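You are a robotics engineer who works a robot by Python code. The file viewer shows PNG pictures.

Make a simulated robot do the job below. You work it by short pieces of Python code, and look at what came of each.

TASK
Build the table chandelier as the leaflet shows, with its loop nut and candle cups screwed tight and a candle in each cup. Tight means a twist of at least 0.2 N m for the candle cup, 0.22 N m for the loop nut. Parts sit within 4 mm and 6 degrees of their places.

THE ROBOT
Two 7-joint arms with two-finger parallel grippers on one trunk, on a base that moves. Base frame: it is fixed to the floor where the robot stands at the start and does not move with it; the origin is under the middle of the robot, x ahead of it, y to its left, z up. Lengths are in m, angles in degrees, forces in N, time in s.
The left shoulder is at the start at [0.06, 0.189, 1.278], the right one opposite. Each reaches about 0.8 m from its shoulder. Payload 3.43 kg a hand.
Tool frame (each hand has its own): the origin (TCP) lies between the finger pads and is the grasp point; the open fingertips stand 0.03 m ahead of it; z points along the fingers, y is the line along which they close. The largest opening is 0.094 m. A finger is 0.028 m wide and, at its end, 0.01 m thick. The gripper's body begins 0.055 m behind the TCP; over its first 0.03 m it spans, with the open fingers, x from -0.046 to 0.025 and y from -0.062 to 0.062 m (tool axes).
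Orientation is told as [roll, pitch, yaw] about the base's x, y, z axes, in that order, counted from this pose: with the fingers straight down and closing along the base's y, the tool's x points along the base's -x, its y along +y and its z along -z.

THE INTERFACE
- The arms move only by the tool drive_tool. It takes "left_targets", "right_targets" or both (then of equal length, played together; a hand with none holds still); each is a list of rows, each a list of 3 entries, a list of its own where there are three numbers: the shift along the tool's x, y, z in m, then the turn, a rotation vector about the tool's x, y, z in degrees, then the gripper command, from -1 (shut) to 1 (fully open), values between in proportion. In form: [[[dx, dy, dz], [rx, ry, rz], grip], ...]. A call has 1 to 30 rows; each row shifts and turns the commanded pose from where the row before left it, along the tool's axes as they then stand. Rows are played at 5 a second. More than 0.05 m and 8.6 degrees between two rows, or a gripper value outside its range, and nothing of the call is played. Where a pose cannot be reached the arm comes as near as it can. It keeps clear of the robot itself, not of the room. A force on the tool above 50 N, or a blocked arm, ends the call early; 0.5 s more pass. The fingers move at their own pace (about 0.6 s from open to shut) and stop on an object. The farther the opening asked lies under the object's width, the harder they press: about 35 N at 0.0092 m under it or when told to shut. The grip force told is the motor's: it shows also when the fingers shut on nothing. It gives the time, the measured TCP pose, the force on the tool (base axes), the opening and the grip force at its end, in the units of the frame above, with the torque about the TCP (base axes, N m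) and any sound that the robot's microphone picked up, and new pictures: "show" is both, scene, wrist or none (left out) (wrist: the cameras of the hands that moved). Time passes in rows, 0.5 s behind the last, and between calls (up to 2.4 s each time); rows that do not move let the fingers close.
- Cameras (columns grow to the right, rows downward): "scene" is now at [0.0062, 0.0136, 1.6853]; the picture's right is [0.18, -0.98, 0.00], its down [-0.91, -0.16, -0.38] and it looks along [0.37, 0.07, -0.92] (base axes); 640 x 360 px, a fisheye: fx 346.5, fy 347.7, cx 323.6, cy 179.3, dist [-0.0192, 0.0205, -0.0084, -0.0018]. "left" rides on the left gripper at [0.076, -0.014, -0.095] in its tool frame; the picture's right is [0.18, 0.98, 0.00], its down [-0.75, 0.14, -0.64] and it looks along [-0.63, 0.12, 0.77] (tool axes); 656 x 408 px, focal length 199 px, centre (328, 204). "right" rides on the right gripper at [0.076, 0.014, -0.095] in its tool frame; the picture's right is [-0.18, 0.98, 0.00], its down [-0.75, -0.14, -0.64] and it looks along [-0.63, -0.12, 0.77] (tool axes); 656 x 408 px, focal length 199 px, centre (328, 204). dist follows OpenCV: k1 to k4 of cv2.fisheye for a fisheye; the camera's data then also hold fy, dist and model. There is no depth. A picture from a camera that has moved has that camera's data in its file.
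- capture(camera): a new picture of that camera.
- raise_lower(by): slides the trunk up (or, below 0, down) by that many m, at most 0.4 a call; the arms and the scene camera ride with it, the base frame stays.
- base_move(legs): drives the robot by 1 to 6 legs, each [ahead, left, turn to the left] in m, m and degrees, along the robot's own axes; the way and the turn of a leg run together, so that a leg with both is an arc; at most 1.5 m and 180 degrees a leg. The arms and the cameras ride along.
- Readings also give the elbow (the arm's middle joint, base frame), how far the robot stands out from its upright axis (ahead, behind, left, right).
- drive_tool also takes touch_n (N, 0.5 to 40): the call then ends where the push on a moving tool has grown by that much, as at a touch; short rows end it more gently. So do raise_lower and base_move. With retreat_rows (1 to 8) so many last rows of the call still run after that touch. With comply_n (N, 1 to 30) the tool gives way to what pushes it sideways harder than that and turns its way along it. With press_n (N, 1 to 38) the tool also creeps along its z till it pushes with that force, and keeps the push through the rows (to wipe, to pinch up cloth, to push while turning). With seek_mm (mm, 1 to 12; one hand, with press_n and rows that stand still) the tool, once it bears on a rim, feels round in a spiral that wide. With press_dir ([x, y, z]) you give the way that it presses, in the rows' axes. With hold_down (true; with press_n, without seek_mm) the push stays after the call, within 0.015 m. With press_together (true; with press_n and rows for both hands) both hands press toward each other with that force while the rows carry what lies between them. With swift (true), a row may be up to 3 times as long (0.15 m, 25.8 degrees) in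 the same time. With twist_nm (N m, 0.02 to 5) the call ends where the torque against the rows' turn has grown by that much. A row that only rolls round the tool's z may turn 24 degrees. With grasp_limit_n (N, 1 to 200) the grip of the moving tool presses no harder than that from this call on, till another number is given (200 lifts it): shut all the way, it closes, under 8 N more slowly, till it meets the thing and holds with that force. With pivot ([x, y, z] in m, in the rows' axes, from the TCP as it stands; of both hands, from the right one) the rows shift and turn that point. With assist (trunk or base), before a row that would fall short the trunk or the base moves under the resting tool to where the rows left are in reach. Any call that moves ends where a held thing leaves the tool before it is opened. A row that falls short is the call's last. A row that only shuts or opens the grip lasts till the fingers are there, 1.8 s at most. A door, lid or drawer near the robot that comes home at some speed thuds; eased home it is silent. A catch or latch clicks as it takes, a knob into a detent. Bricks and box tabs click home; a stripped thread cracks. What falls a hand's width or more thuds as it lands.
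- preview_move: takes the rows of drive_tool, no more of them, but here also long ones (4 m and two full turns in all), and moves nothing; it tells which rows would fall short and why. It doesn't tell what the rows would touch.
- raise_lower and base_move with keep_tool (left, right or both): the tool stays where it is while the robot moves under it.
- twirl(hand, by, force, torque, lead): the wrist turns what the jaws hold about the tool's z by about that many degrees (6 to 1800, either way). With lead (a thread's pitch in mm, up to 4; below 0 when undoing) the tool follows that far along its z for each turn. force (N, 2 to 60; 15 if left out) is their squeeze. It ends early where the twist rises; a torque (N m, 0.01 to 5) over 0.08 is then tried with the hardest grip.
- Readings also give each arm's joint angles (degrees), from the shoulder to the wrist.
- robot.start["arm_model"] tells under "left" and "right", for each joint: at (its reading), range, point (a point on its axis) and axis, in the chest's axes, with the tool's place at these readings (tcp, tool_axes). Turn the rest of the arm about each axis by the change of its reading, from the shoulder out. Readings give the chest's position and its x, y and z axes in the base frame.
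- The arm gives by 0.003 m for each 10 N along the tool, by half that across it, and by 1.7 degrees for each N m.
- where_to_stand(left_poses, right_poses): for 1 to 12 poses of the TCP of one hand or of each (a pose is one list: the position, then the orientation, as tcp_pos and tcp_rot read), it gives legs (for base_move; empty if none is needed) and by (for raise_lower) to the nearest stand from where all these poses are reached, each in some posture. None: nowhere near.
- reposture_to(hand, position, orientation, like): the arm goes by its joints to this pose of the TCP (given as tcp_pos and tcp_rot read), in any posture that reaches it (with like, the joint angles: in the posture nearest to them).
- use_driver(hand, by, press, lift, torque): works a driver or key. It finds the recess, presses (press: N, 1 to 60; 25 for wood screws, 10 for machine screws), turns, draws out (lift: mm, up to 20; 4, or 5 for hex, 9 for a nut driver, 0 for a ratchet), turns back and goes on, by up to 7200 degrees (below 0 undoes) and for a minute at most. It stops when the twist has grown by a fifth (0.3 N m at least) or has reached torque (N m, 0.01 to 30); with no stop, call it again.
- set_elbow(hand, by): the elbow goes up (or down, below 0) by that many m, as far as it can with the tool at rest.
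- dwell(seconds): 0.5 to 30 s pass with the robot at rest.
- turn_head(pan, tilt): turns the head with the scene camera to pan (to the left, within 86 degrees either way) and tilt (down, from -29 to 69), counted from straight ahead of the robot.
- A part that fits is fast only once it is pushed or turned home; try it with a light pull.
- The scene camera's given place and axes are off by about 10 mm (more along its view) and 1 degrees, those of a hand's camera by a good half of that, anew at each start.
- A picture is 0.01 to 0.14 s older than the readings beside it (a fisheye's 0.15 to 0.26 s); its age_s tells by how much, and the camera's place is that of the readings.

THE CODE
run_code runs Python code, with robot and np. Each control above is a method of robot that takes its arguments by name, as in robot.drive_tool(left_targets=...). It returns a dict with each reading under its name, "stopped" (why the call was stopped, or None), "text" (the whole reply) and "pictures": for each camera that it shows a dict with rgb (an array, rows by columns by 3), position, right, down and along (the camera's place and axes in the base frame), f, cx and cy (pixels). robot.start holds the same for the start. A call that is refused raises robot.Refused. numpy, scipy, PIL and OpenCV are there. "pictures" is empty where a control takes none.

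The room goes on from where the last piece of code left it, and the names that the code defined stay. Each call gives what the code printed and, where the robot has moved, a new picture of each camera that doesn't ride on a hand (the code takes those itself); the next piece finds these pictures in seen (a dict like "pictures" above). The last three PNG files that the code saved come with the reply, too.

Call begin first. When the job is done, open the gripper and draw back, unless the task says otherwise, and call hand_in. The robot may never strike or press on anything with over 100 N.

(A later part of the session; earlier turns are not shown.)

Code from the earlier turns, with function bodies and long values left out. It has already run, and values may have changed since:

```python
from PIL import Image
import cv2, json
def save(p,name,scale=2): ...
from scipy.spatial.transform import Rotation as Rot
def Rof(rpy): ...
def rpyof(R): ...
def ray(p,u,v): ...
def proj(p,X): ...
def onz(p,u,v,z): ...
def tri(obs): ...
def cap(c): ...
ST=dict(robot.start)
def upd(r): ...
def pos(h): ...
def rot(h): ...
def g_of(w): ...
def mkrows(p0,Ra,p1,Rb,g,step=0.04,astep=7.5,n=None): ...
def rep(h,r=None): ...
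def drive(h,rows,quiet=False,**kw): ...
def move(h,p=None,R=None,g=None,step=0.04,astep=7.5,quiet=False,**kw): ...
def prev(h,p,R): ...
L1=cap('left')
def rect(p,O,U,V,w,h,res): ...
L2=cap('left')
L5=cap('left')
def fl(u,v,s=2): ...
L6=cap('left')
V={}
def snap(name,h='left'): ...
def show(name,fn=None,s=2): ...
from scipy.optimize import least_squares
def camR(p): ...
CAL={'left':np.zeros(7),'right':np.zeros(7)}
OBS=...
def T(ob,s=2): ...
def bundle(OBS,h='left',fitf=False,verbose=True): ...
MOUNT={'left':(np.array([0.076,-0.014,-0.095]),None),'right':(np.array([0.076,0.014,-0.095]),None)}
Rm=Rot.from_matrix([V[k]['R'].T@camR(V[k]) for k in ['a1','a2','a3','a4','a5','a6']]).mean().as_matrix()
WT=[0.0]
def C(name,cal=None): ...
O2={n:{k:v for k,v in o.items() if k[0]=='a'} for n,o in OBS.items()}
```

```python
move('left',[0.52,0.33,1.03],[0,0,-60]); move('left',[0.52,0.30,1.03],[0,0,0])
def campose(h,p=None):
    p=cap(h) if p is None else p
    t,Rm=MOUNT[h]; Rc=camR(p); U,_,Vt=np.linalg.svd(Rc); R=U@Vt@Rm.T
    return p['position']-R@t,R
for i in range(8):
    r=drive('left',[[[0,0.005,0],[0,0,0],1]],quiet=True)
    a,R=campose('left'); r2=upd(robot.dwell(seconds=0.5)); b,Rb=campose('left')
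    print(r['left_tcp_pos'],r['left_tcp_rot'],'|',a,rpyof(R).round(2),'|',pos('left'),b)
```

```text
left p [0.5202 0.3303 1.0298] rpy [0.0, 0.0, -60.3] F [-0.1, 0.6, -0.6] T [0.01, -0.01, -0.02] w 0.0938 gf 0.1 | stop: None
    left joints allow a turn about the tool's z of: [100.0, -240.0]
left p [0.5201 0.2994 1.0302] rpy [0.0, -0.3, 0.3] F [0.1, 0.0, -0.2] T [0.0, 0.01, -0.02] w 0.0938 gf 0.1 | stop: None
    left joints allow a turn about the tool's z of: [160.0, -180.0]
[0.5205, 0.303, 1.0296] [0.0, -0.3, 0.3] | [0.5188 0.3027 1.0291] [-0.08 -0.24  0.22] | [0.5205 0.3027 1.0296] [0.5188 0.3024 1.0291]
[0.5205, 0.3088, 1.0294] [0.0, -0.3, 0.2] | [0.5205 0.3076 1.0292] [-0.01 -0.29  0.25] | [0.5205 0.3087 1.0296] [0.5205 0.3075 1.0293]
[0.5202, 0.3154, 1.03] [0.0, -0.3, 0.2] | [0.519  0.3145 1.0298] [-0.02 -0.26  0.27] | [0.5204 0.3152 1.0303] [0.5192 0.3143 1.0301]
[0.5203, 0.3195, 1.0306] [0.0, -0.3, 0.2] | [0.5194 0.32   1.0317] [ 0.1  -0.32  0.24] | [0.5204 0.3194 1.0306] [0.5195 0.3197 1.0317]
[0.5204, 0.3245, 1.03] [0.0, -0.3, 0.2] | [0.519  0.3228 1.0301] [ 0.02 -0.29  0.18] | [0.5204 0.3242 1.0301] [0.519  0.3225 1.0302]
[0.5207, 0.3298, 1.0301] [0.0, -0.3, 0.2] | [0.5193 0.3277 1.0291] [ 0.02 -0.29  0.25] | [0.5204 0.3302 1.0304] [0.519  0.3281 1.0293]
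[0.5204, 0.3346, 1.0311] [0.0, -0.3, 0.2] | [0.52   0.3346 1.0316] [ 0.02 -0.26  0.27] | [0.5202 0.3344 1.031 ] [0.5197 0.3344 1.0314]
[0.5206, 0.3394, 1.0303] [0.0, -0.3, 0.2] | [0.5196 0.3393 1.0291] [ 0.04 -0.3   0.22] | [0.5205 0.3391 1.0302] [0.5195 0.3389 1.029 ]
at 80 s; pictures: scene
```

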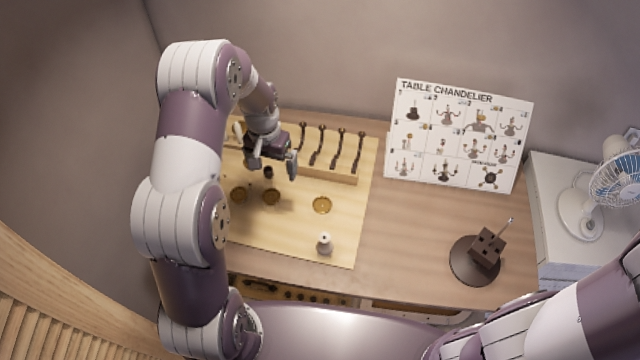

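```python
WT[0]=0; CAL['left']=bundle(O2,verbose=False)
def top(c,cx,cy,z,w=0.1,res=0.0002):
    "top view, x up, y left"
    return rect2(c,np.array([cx+w/2,cy+w/2,z]),np.array([0,-1.,0]),np.array([-1.,0,0]),w,w,res)
def rect2(c,O,U,Vv,w,h,res):
    us,vs=np.meshgrid((np.arange(int(round(w/res)))+.5)*res,(np.arange(int(round(h/res)))+.5)*res)
    X=O+us[...,None]*U+vs[...,None]*Vv
    uv=(proj(c,X.reshape(-1,3))-0.5).reshape(us.shape+(2,)).astype(np.float32)
    return cv2.remap(np.ascontiguousarray(c['rgb']),uv[...,0],uv[...,1],cv2.INTER_CUBIC)
move('left',[0.58,0.25,0.97],[0,0,0])
names=[]
for i in range(10):
    drive('left',[[[0.002*(-1)**(i//2),0.002*(-1)**(i//5),0],[0,0,0],1]],quiet=True); snap('t%d'%i); names.append('t%d'%i)
for w in (0,1):
    WT[0]=w; ims=[cv2.cvtColor(top(C(n),0.563,0.2306,0.832,0.08),cv2.COLOR_RGB2GRAY).astype(np.float32) for n in names]
    sh=[]
    for im in ims:
        M=np.eye(2,3,dtype=np.float32); cv2.findTransformECC(ims[0],im,M,cv2.MOTION_TRANSLATION); sh.append(M[:,2]*0.2)
    print(w,np.round(np.array(sh).T,2),np.std(sh,0))
save(np.hstack([top(C(n),0.563,0.2306,0.832,0.08) for n in names[:3]]),'t.png',1)
```

```text
cal [-0.0035 -0.0015  0.0077] [-0.2867  0.5291 -1.1001] 1.1191498862998725e-21 rms 0.2332964656470449 sd [0.0003 0.001  0.0008 0.002  0.0011 0.0013 0.0047]
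left p [0.5811 0.2498 0.9712] rpy [0.3, 0.2, -0.3] F [-0.2, -0.1, -0.6] T [0.01, 0.04, 0.0] w 0.0938 gf 0.1 | stop: None
    left joints allow a turn about the tool's z of: [170.0, -170.0]
0 [[ 0.    0.89 -0.15  0.3  -0.51 -1.04 -0.26 -0.19 -0.95  0.84]
 [ 0.    0.31 -1.28 -0.02  0.35 -1.05 -0.47  0.01 -0.61  1.16]] [0.6196 0.6823]
1 [[-0.   -0.03  0.29  1.53  0.87  0.31  1.98  1.65  0.19  1.15]
 [-0.    0.1   0.24 -0.5  -0.28 -1.53 -0.52 -1.21 -0.12 -1.01]] [0.705  0.5627]
at 92 s; pictures: scene, t.png
```

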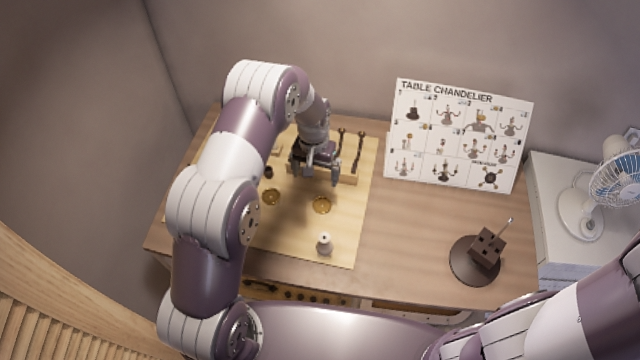

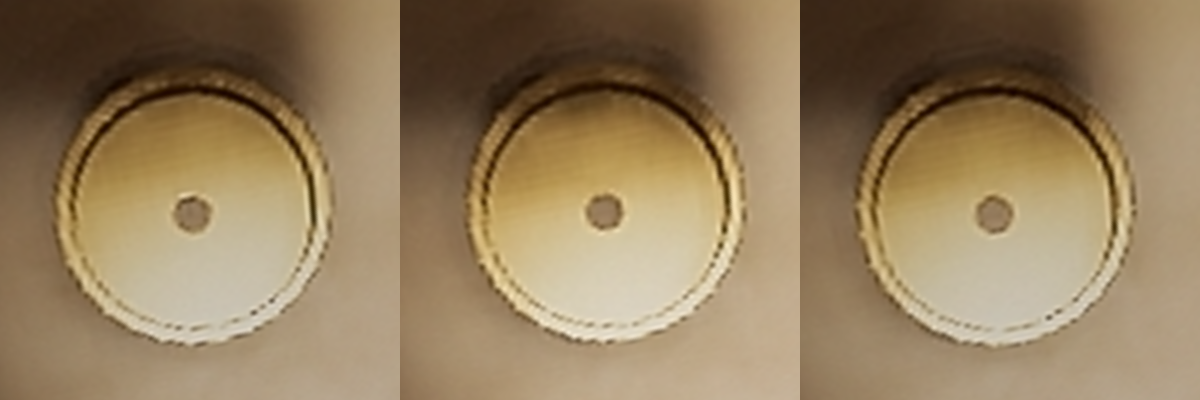

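```python
WT[0]=0.5
def crop(name,u0,v0,u1,v1,s=6,fn='crop.png',gam=1.0,grid=10,marks=None,ret=False):
    c=C(name); im=np.ascontiguousarray(c['rgb'][v0:v1,u0:u1])
    im=cv2.resize(im,None,fx=s,fy=s,interpolation=cv2.INTER_CUBIC)
    if gam!=1: im=(255*(im/255.)**gam).astype(np.uint8)
    if marks is not None:
        for X in marks:
            X=np.atleast_2d(X); uv=(proj(c,X)-[u0,v0])*s-0.5
            if len(X)==1: cv2.drawMarker(im,tuple(int(round(a)) for a in uv[0]),(0,255,0),cv2.MARKER_CROSS,8,1)
            else: cv2.polylines(im,[np.round(uv*16).astype(np.int32)],False,(0,255,0),1,cv2.LINE_AA,4)
    if ret: return im
    Image.fromarray(im).save(fn)
def toolcam(h,cal=None):
    t,Rm=MOUNT[h]
    p=dict(position=t,right=Rm[:,0],down=Rm[:,1],along=Rm[:,2],f=198.9,hand=h,rgb=np.zeros((2,2,3)))
    return C(p,cal)
snap('f1'); w1=ST['left_grip_width']
drive('left',[[[0,0,0],[0,0,0],g_of(0.04)]]); snap('f2'); w2=ST['left_grip_width']
drive('left',[[[0,0,0],[0,0,0],g_of(0.015)]]); snap('f3'); w3=ST['left_grip_width']
print(w1,w2,w3)
crop('f1',220,160,440,290,6,'c1.png',0.6);crop('f2',220,160,440,290,6,'c2.png',0.6);crop('f3',220,160,440,290,6,'c3.png',0.6)
```

```text
left p [0.5764 0.2508 0.9693] rpy [0.3, 0.2, -0.3] F [0.0, -0.3, -0.7] T [0.03, 0.0, 0.0] w 0.0404 gf 0.1 | stop: None
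    left joints allow a turn about the tool's z of: [170.0, -170.0]
left p [0.5767 0.2499 0.9695] rpy [0.3, 0.3, -0.3] F [1.0, -0.5, -0.7] T [0.01, 0.0, 0.0] w 0.0152 gf 0.1 | stop: None
    left joints allow a turn about the tool's z of: [170.0, -170.0]
0.0938 0.0404 0.0152
at 95 s; pictures: scene, c1.png, c2.png, c3.png
```

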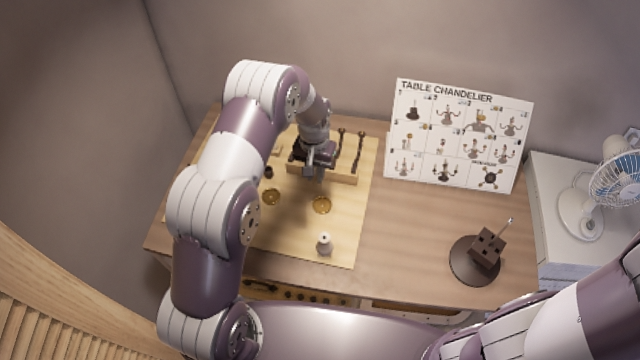

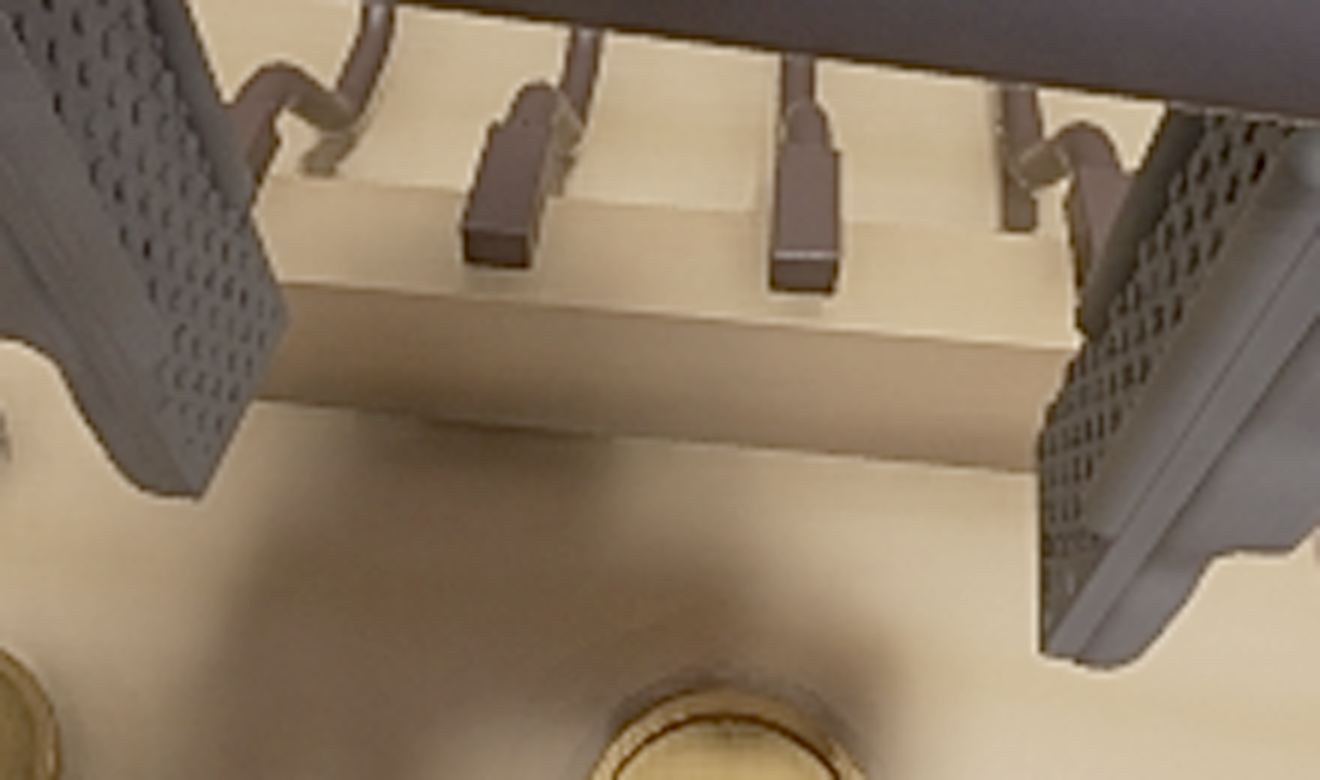

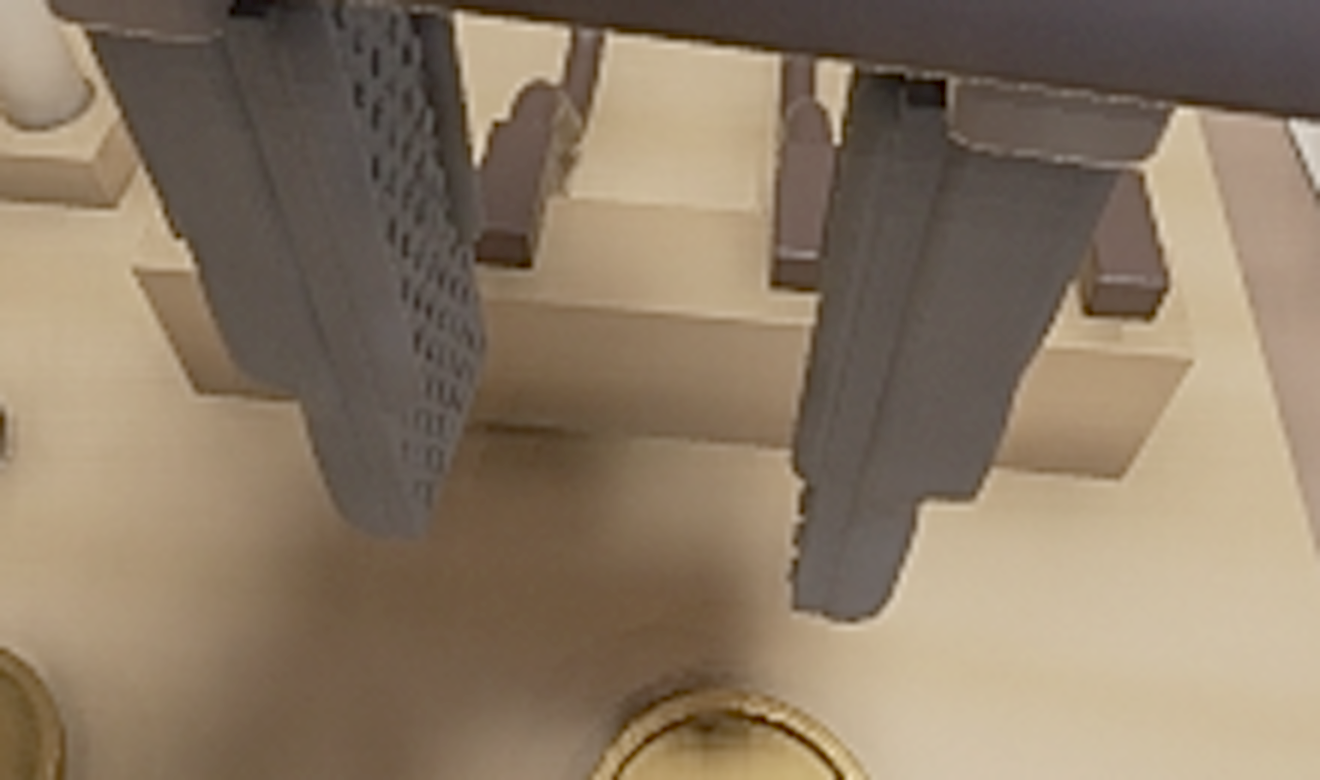

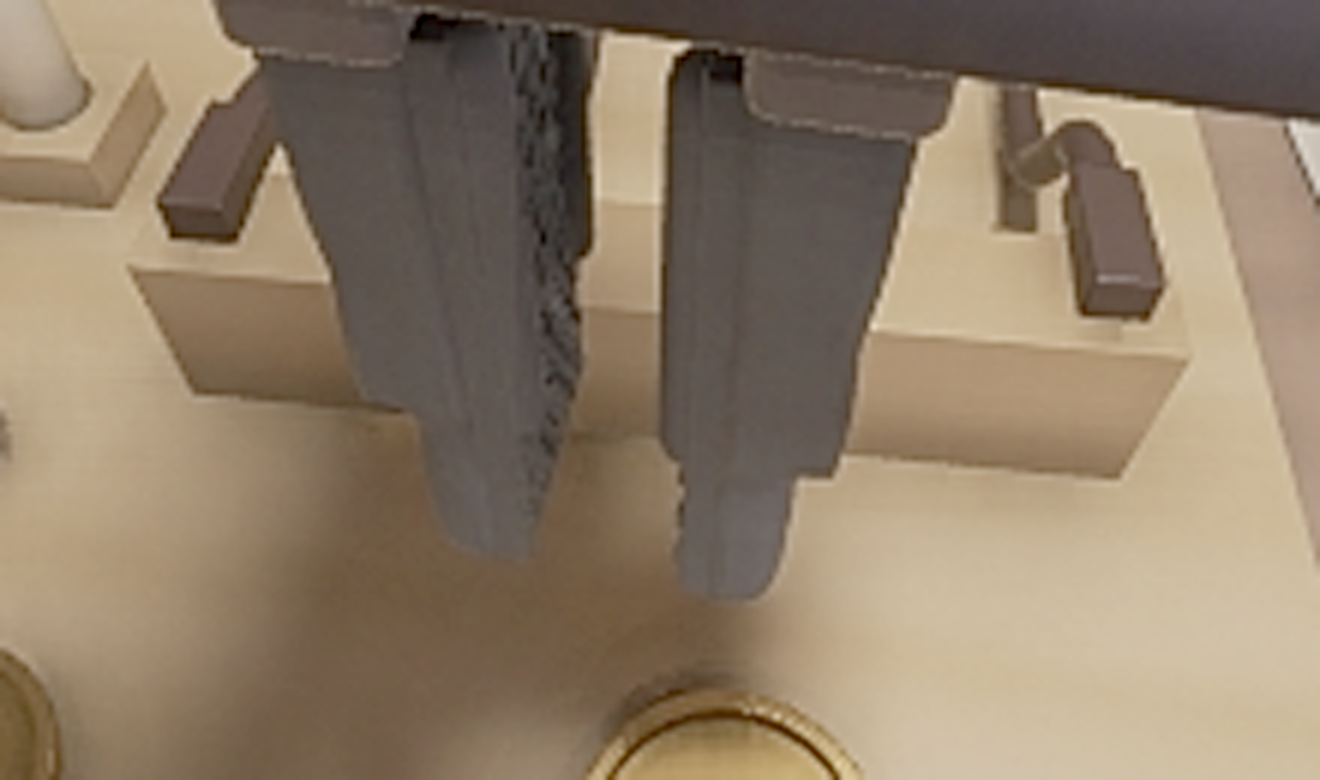

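```python
FO=[(1,1,w1,200,497),(1,-1,w1,1043,655),(1,1,w2,424,538),(1,-1,w2,796,608),(1,1,w3,530,558),(1,-1,w3,683,590),(-1,1,w1,290,318),(-1,-1,w1,1040,445),(-1,1,w2,487,345)]
tc=toolcam('left')
for sx,sy,w,u,v in FO:
    o,d=ray(tc,220+u/6,160+v/6); print(sx,sy,w,o+d*(0.03-o[2])/d[2])
def bundle2(OBS,FO,h='left',verbose=True):
    names=list(OBS); X0=np.array([T(OBS[n])[0] for n in names])
    views=sorted({k for o in OBS.values() for k in o}); nv=len(views)
    def res(x):
        cal=np.r_[x[:6],0]; a,zt,dl=x[6:9]; dv=x[9:9+6*nv].reshape(-1,6); X=x[9+6*nv:].reshape(-1,3)
        cs={k:C(k,(cal if V[k]['hand']==h else CAL[V[k]['hand']])+np.r_[dv[i],0]) for i,k in enumerate(views)}; out=[]
        for n,Xi in zip(names,X):
            for k,uv in OBS[n].items(): out+=list((proj(cs[k],Xi)-np.array(uv)/2)/0.35)
        tc=toolcam(h,cal)
        for sx,sy,w,u,v in FO: out+=list((proj(tc,[sx*a,sy*(w/2+dl),zt])-[220+u/6,160+v/6])/0.5)
        return np.r_[out,(dv[:,:3]/0.0006).ravel(),(dv[:,3:]/0.0015).ravel(),x[:3]/0.01,x[3:6]/0.02,(zt-0.03)/0.001,dl/0.0005]
    s=least_squares(res,np.r_[CAL[h][:6],0.012,0.03,0,np.zeros(6*nv),X0.ravel()],loss='soft_l1',f_scale=2,x_scale=0.001)
    cov=np.linalg.inv(s.jac.T@s.jac)
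    if verbose:
        for n,Xi in zip(names,s.x[9+6*nv:].reshape(-1,3)): print(n,Xi)
        for k,d in zip(views,s.x[9:9+6*nv].reshape(-1,6)): print(k,(d[:3]*1000).round(1),np.degrees(d[3:]).round(2))
    print('cal',s.x[:3],np.degrees(s.x[3:6]),'finger',s.x[6:9],'cost',s.cost,'sd mm',1000*np.sqrt(np.diag(cov))[:9])
    return np.r_[s.x[:6],0]
CAL['left']=bundle2(OBS,FO)
tc=toolcam('left'); print(tc['position'])
for sx,sy,w,u,v in FO:
    o,d=ray(tc,220+u/6,160+v/6); print(sx,sy,w,o+d*(0.03-o[2])/d[2])
```

```text
1 1 0.0938 [0.0173 0.0447 0.03  ]
1 -1 0.0938 [ 0.0163 -0.0469  0.03  ]
1 1 0.0404 [0.0169 0.0188 0.03  ]
1 -1 0.0404 [ 0.0165 -0.0217  0.03  ]
1 1 0.0152 [0.0168 0.0069 0.03  ]
1 -1 0.0152 [ 0.017  -0.0098  0.03  ]
-1 1 0.0938 [-0.0083  0.0448  0.03  ]
-1 -1 0.0938 [-0.009  -0.0467  0.03  ]
-1 1 0.0404 [-0.0094  0.0196  0.03  ]
P1 [0.5628 0.2301 0.8301]
P2 [0.5441 0.3798 0.8291]
P3 [0.5194 0.4751 0.8285]
P4 [0.6421 0.4893 0.8305]
vase [0.436  0.1808 0.9076]
leafBL [0.7197 0.0854 0.8234]
peg1 [0.566  0.4589 0.8352]
L5 [-0.1 -1.  -0.1] [ 0.19 -0.02 -0.03]
L6 [0.2 0.5 0.7] [-0.13  0.07 -0.  ]
a1 [-0.3  0.2 -0.1] [-0.02 -0.03 -0.01]
a2 [-0.3 -0.4 -0.3] [ 0.05 -0.02 -0.03]
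a3 [-0.2  0.3  0. ] [-0.04 -0.03  0.  ]
a4 [-0.2  0.1 -0.1] [-0.01 -0.   -0.04]
a5 [-0.1 -0.4  0.1] [ 0.04 -0.01  0.02]
a6 [ 0.4  0.3 -0.1] [-0.03  0.03  0.07]
cal [-0.0025  0.0027  0.0042] [-0.1927  0.1565 -0.7521] finger [0.0134 0.0303 0.001 ] cost 21.720633364639717 sd mm [0.3208 0.6901 1.0429 2.8698 2.1636 2.1179 0.1807 0.9262 0.207 ]
[ 0.0708 -0.0156 -0.0935]
1 1 0.0938 [0.0137 0.0479 0.03  ]
1 -1 0.0938 [ 0.0135 -0.0478  0.03  ]
1 1 0.0404 [0.0135 0.0209 0.03  ]
1 -1 0.0404 [ 0.0135 -0.0214  0.03  ]
1 1 0.0152 [0.0135 0.0085 0.03  ]
1 -1 0.0152 [ 0.0139 -0.009   0.03  ]
-1 1 0.0938 [-0.013   0.0478  0.03  ]
-1 -1 0.0938 [-0.0129 -0.0478  0.03  ]
-1 1 0.0404 [-0.014   0.0215  0.03  ]
at 95 s; pictures: none, as the robot has not moved
```

```python
move('left',[0.62,0.25,1.0],[0,0,7.5],g=1)
move('left',[0.665,0.27,0.985],[0,-8,7.5]); snap('b1'); show('b1')
move('left',[0.66,0.22,1.0],[0,0,80]); snap('b2'); show('b2')
move('left',[0.64,0.28,1.0],[0,0,0])
move('left',[0.645,0.32,1.0],[0,0,-70]); snap('b3'); show('b3')
```

```text
left p [0.619  0.2513 0.9988] rpy [-0.3, -0.2, 7.6] F [1.3, 0.9, 0.7] T [-0.01, -0.01, -0.01] w 0.0938 gf 0.2 | stop: None
    left joints allow a turn about the tool's z of: [180.0, -160.0]
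left p [0.6633 0.2693 0.986 ] rpy [0.1, -7.9, 7.7] F [-0.3, 0.1, 0.3] T [-0.01, 0.0, 0.03] w 0.0938 gf 0.1 | stop: None
    left joints allow a turn about the tool's z of: [180.0, -160.0]
left p [0.6612 0.2205 1.    ] rpy [-0.2, 0.1, 79.9] F [-0.2, -0.4, 1.2] T [0.03, 0.04, -0.03] w 0.0938 gf 0.0 | stop: None
    left joints allow a turn about the tool's z of: [250.0, -90.0]
left p [0.6399 0.2809 0.9987] rpy [-0.3, -0.2, 0.1] F [-0.1, -0.1, -0.5] T [-0.03, -0.02, 0.01] w 0.0938 gf 0.0 | stop: None
    left joints allow a turn about the tool's z of: [160.0, -170.0]
left p [0.6452 0.3211 0.9997] rpy [-0.4, 0.2, -70.3] F [0.4, -0.9, -0.2] T [-0.02, 0.01, 0.0] w 0.0938 gf 0.1 | stop: None
    left joints allow a turn about the tool's z of: [90.0, -250.0]
at 106 s; pictures: scene, b1.png, b2.png, b3.png
```

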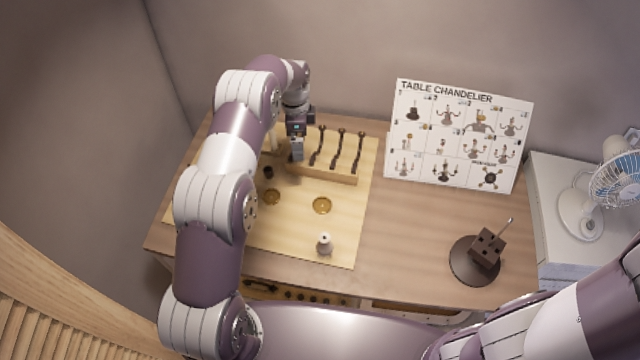

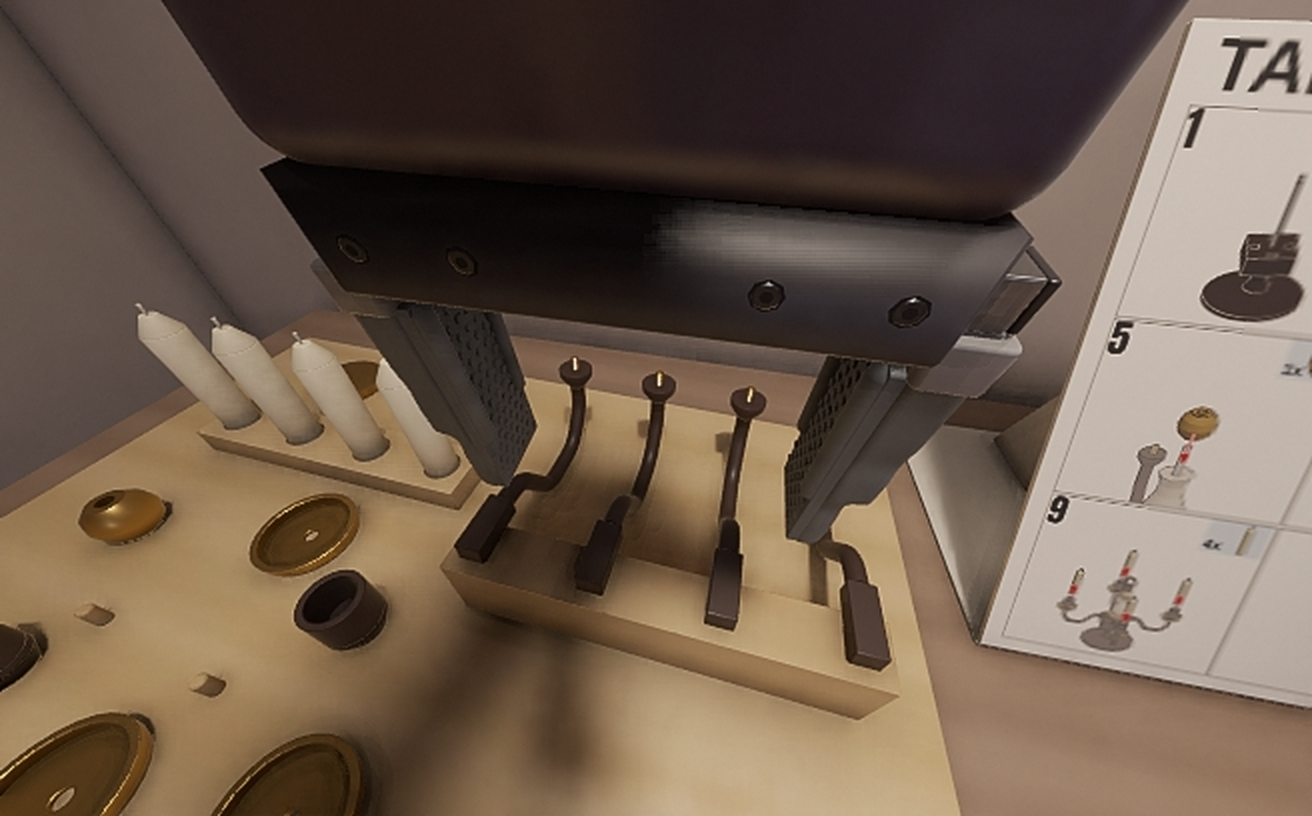

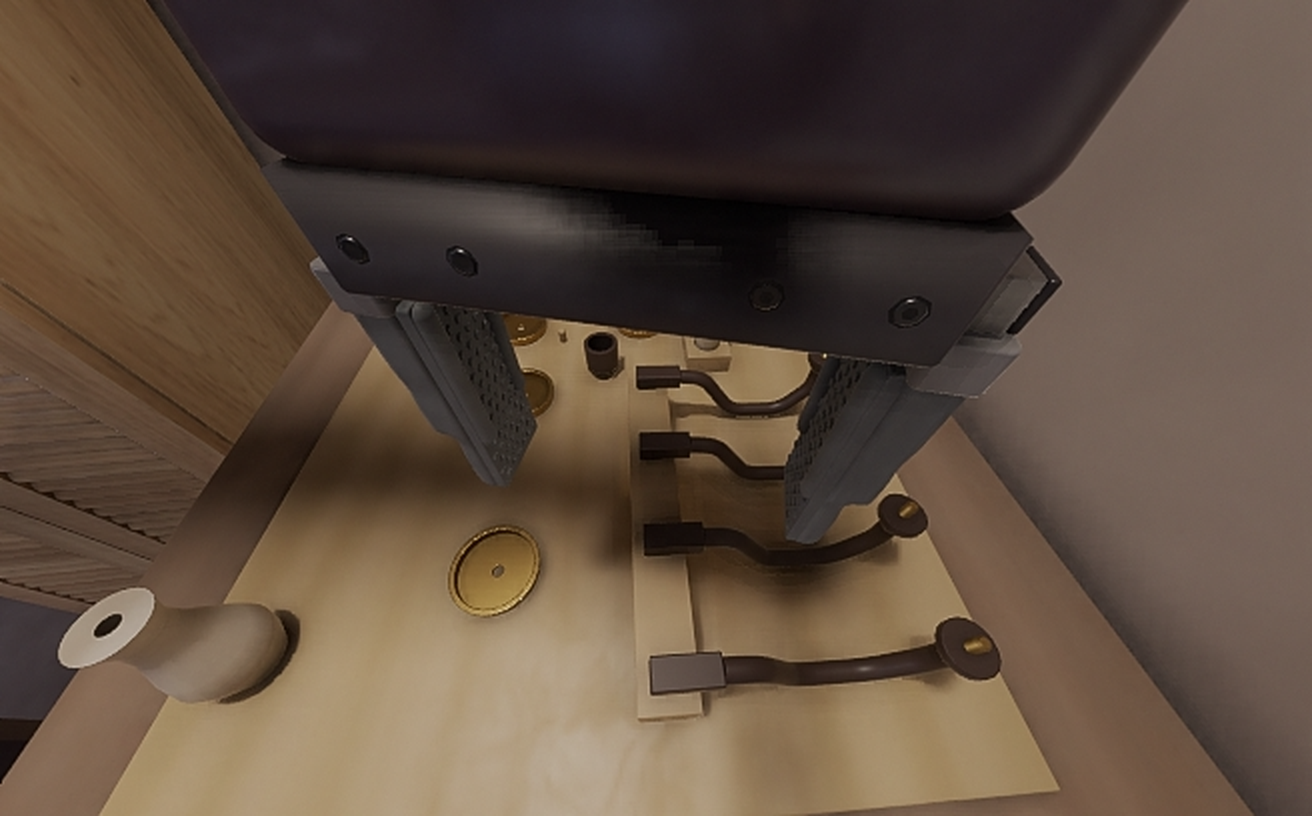

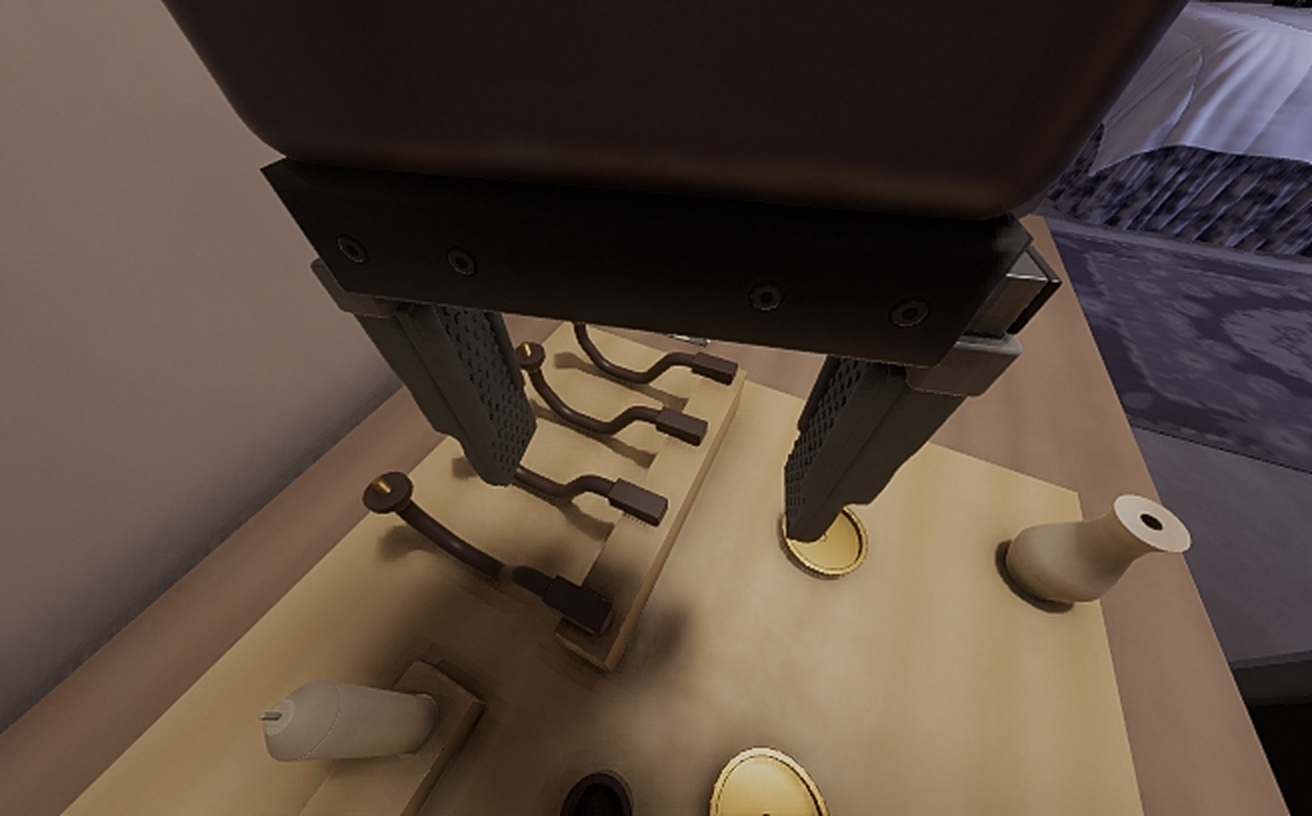

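```python
print(T(dict(b2=(650,657),b1=(862,658))),T(dict(b2=(651,692),b1=(890,660))),T(dict(b2=(721,652),b1=(848,583))),T(dict(b2=(724,687),b1=(878,585))))
print('stud2',T(dict(b2=(913,508),b1=(751,389),a3=(1100,615),b3=(525,346),a1=(750,383))))
print('stud4',T(dict(b1=(575,359),b3=(379,484),a1=(603,358),a2=(362,436))))
print('rack',T(dict(b1=(899,695),a1=(854,607),b2=(638,718))),T(dict(b1=(858,718),a1=(829,632))),T(dict(b1=(441,567),a1=(514,523),b3=(608,668),a6=(432,727))))
print('board',T(dict(b3=(1078,492),a4=(353,499))))
```

```text
(array([0.6614, 0.1755, 0.8893]), [0.0012, 0.0012]) (array([0.6633, 0.1638, 0.8894]), [0.0002, 0.0002]) (array([0.6938, 0.1788, 0.8858]), [0.0008, 0.0008]) (array([0.6943, 0.1662, 0.8896]), [0.0003, 0.0003])
stud2 (array([0.7982, 0.2435, 0.9027]), [0.0004, 0.0008, 0.0013, 0.0017, 0.0006])
stud4 (array([0.7853, 0.3666, 0.9042]), [0.0007, 0.0014, 0.0009, 0.0012])
rack (array([0.6577, 0.1557, 0.8746]), [0.0005, 0.0007, 0.0002]) (array([0.6568, 0.1564, 0.8322]), [0.0002, 0.0002]) (array([0.6393, 0.3698, 0.8721]), [0.0009, 0.0016, 0.0022, 0.0004])
board (array([0.4082, 0.096 , 0.8283]), [0.0002, 0.0002])
at 106 s; pictures: none, as the robot has not moved
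```

```python
def topv(name,cx,cy,z,w=0.1,h=None,res=0.0002,gam=0.7,grid=0.01,marks=None):
    "x up, y left; w across y, h across x"
    h=w if h is None else h
    im=rect2(C(name),np.array([cx+h/2,cy+w/2,z]),np.array([0,-1.,0]),np.array([-1.,0,0]),w,h,res)
    im=(255*(im/255.)**gam).astype(np.uint8)
    px=lambda x,y:((cy+w/2-y)/res-0.5,(cx+h/2-x)/res-0.5)
    if grid:
        for x in np.arange(np.ceil((cx-h/2)/grid),np.floor((cx+h/2)/grid)+1)*grid:
            v=int(round(px(x,0)[1])); cv2.line(im,(0,v),(8,v),(255,0,0),1); cv2.putText(im,'%.0f'%(x*1000),(9,v+4),0,0.35,(255,0,0),1,cv2.LINE_AA)
        for y in np.arange(np.ceil((cy-w/2)/grid),np.floor((cy+w/2)/grid)+1)*grid:
            u=int(round(px(0,y)[0])); cv2.line(im,(u,0),(u,8),(255,0,0),1); cv2.putText(im,'%.0f'%(y*1000),(u-12,20),0,0.35,(255,0,0),1,cv2.LINE_AA)
    cv2.putText(im,str(name) if isinstance(name,str) else '',(im.shape[1]-60,im.shape[0]-8),0,0.5,(0,0,255),1,cv2.LINE_AA)
    for X in (marks or []):
        X=np.atleast_2d(X); uv=np.array([px(a[0],a[1]) for a in X])
        if len(X)==1: cv2.drawMarker(im,tuple(int(round(a)) for a in uv[0]),(0,255,0),cv2.MARKER_CROSS,8,1)
        else: cv2.polylines(im,[np.round(uv*16).astype(np.int32)],False,(0,255,0),1,cv2.LINE_AA,4)
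    return im
def out(ims,fn='o.png',cols=None):
    if isinstance(ims,np.ndarray): ims=[ims]
    cols=cols or len(ims); ims=list(ims)
    H=max(i.shape[0] for i in ims);W=max(i.shape[1] for i in ims)
    ims=[np.pad(i,((0,H-i.shape[0]),(0,W-i.shape[1]),(0,0))) for i in ims]
    while len(ims)%cols: ims.append(ims[0]*0)
    Image.fromarray(np.vstack([np.hstack(ims[i:i+cols]) for i in range(0,len(ims),cols)])).save(fn)
out([topv(n,0.67,0.265,0.889,0.25,0.06,0.0002) for n in ['b1','b2','b3']],'o.png',1)
ang=np.radians(5); U=np.array([np.cos(ang),np.sin(ang),0])
def side(name,O,U,w,h,res=0.0002,gam=0.7):
    im=rect2(C(name),np.array(O,float),U,np.array([0,0,-1.]),w,h,res); im=(255*(im/255.)**gam).astype(np.uint8)
    for z in np.arange(np.ceil((O[2]-h)/0.01),np.floor(O[2]/0.01)+1)*0.01:
        v=int(round((O[2]-z)/res-.5)); cv2.line(im,(0,v),(8,v),(255,0,0),1); cv2.putText(im,'%.0f'%(z*1000),(9,v+4),0,0.35,(255,0,0),1,cv2.LINE_AA)
    for s in np.arange(0,w,0.01):
        u=int(round(s/res-.5)); cv2.line(im,(u,0),(u,8),(255,0,0),1); cv2.putText(im,'%.0f'%(s*1000),(u-8,20),0,0.35,(255,0,0),1,cv2.LINE_AA)
    return im
out([side('a6',np.array([0.6623,0.1695,0.93])-0.02*U,U,0.2,0.1),side('b3',np.array([0.657,0.2315,0.93])-0.02*U,U,0.2,0.1)],'o2.png',1)
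```

```text
at 106 s; pictures: o.png, o2.png
```

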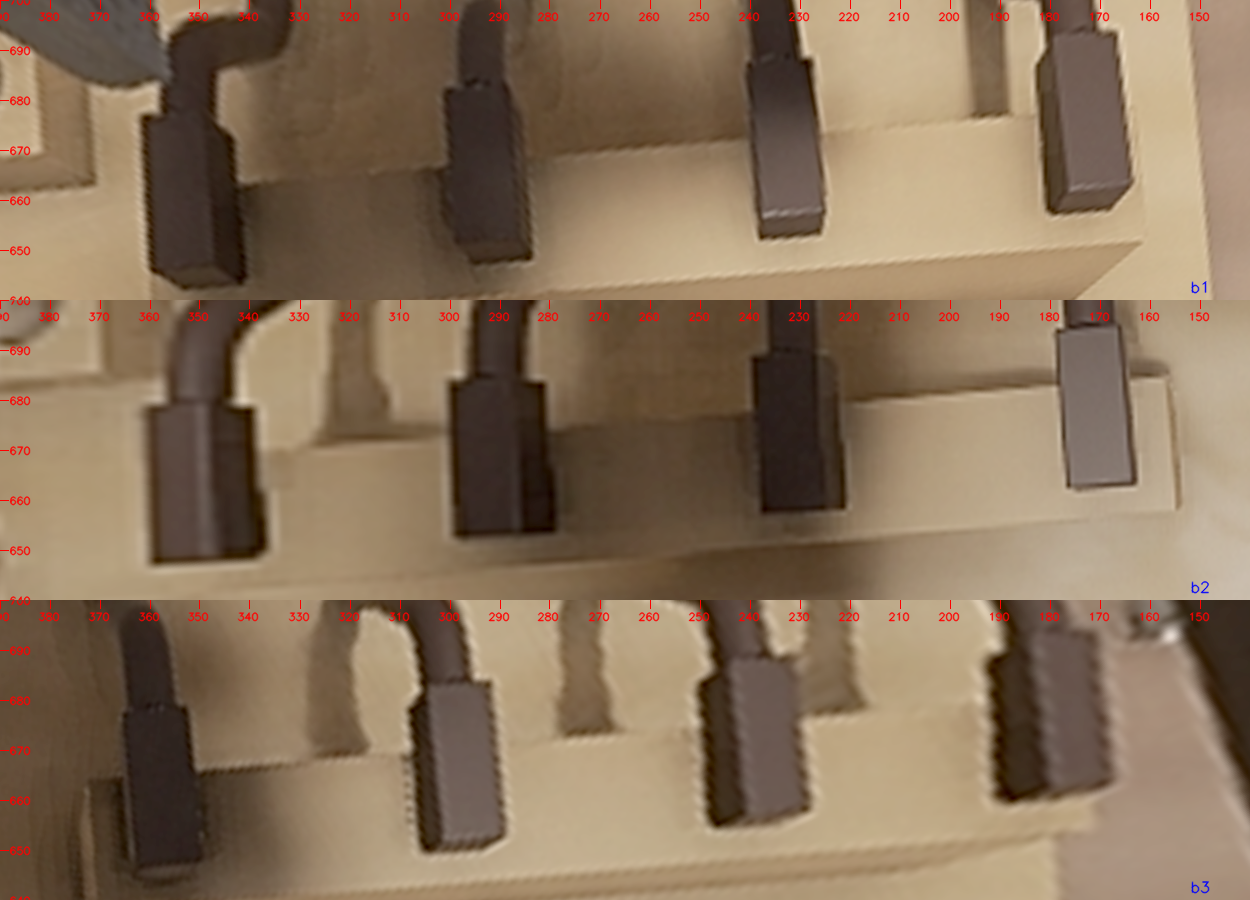

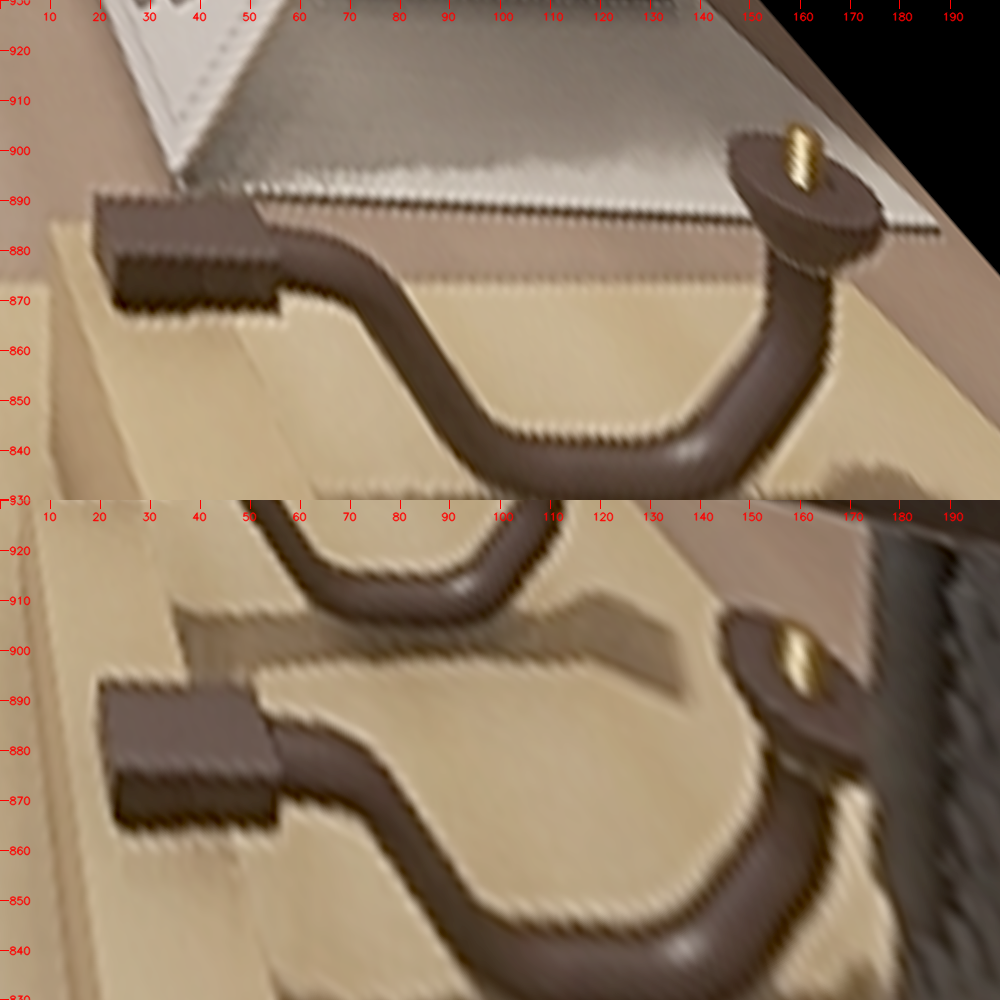

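```python
move('left',[0.55,0.22,1.17],[0,0,0])
move('right',[0.20,-0.40,1.22],[0,0,7.5])
TH=np.radians(7.5); Uu=np.array([np.cos(TH),np.sin(TH)]); Vv=np.array([-np.sin(TH),np.cos(TH)])
def base_uv():
    x,y,h=ST['robot x, y, heading']; return np.array([x,y])@Uu,np.array([x,y])@Vv,h
def base_to(u,v,hd=7.5,**kw):
    x,y,h=ST['robot x, y, heading']; d=u*Uu+v*Vv-np.array([x,y]); a=np.radians(h)
    leg=[float(d@[np.cos(a),np.sin(a)]),float(d@[-np.sin(a),np.cos(a)]),0.]
    legs=[leg]
    if abs(hd-h)>1.0: legs.append([0,0,float(hd-h)])
    r=upd(robot.base_move(legs=legs,**kw)); print('base',np.round(base_uv(),4),r['stopped'],'chest z',ST['chest position'][2]); return r
print(base_uv())
base_to(0.09,-0.27)
rep('left');rep('right')
```

```text
left p [0.566  0.2367 1.1388] rpy [-0.2, -0.4, -11.7] F [-0.9, 0.5, 0.3] T [-0.02, -0.01, 0.0] w 0.0938 gf 0.1 | stop: None
    left hand out of reach, approached as far as the arm can: row 9 (row 9: joint 6 at its end (1 is at the shoulder); short by 0.016 m and 5.0 degrees) / left joints allow a turn about the tool's z of: [160.0, -180.0]
right p [ 0.2179 -0.3916  1.2124] rpy [0.1, 0.2, 7.8] F [-0.4, 0.1, -0.5] T [0.03, 0.04, -0.02] w 0.094 gf 0.0 | stop: None
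    right hand out of reach, approached as far as the arm can: row 3 (row 3: joint 6 at its end (1 is at the shoulder); short by 0.022 m and 0.0 degrees) / right joints allow a turn about the tool's z of: [260.0, -80.0]
(np.float64(0.0881588798757885), np.float64(0.04064064343789714), 7.9)
base [ 0.0857 -0.2691  7.6   ] None chest z 1.2283
left p [ 0.6087 -0.0731  1.1405] rpy [-0.1, -0.4, -11.8] F [-0.5, -0.2, 0.1] T [0.04, 0.01, 0.04] w 0.0938 gf 0.0 | stop: None
right p [ 0.2595 -0.7014  1.2124] rpy [0.3, 0.1, 7.6] F [0.1, 0.0, 0.1] T [0.01, 0.02, 0.0] w 0.094 gf 0.1 | stop: None
at 113 s; pictures: scene
```

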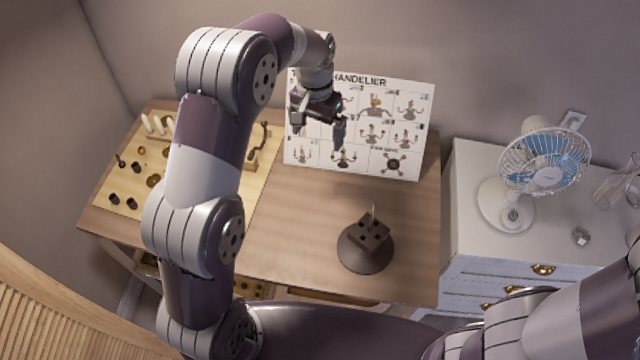

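```python
r=upd(robot.raise_lower(by=0.13)); print(ST['chest position'],ST['trunk travel left (down, up)'])
move('left',[0.53,-0.12,1.15],[0,0,-60])
move('left',[0.52,-0.14,1.08],[0,0,-80]); snap('h1'); show('h1')
move('left',[0.52,-0.14,1.15],[0,0,-60])
move('left',[0.53,-0.235,1.15],[0,0,0]); snap('h2'); show('h2')
```

```text
[0.1255, -0.2583, 1.3559] [-0.931, 0.059]
left p [ 0.5304 -0.1199  1.1523] rpy [0.0, 0.4, -60.1] F [-0.3, 0.5, 0.6] T [-0.01, 0.01, -0.02] w 0.0938 gf 0.0 | stop: None
    left joints allow a turn about the tool's z of: [120.0, -220.0]
left p [ 0.5201 -0.1398  1.0796] rpy [0.2, -0.1, -80.2] F [-0.1, 0.8, 0.0] T [0.02, 0.02, 0.0] w 0.0938 gf 0.1 | stop: None
    left joints allow a turn about the tool's z of: [100.0, -240.0]
left p [ 0.5193 -0.1415  1.1507] rpy [-0.1, 0.1, -59.5] F [-0.3, 0.7, 0.5] T [0.01, 0.0, -0.02] w 0.0938 gf 0.1 | stop: None
    left joints allow a turn about the tool's z of: [120.0, -220.0]
left p [ 0.5305 -0.2342  1.1485] rpy [-0.2, 0.2, -0.2] F [0.0, 0.7, 0.3] T [0.0, 0.01, -0.04] w 0.0938 gf 0.1 | stop: None
    left joints allow a turn about the tool's z of: [190.0, -140.0]
at 122 s; pictures: scene, h1.png, h2.png
```

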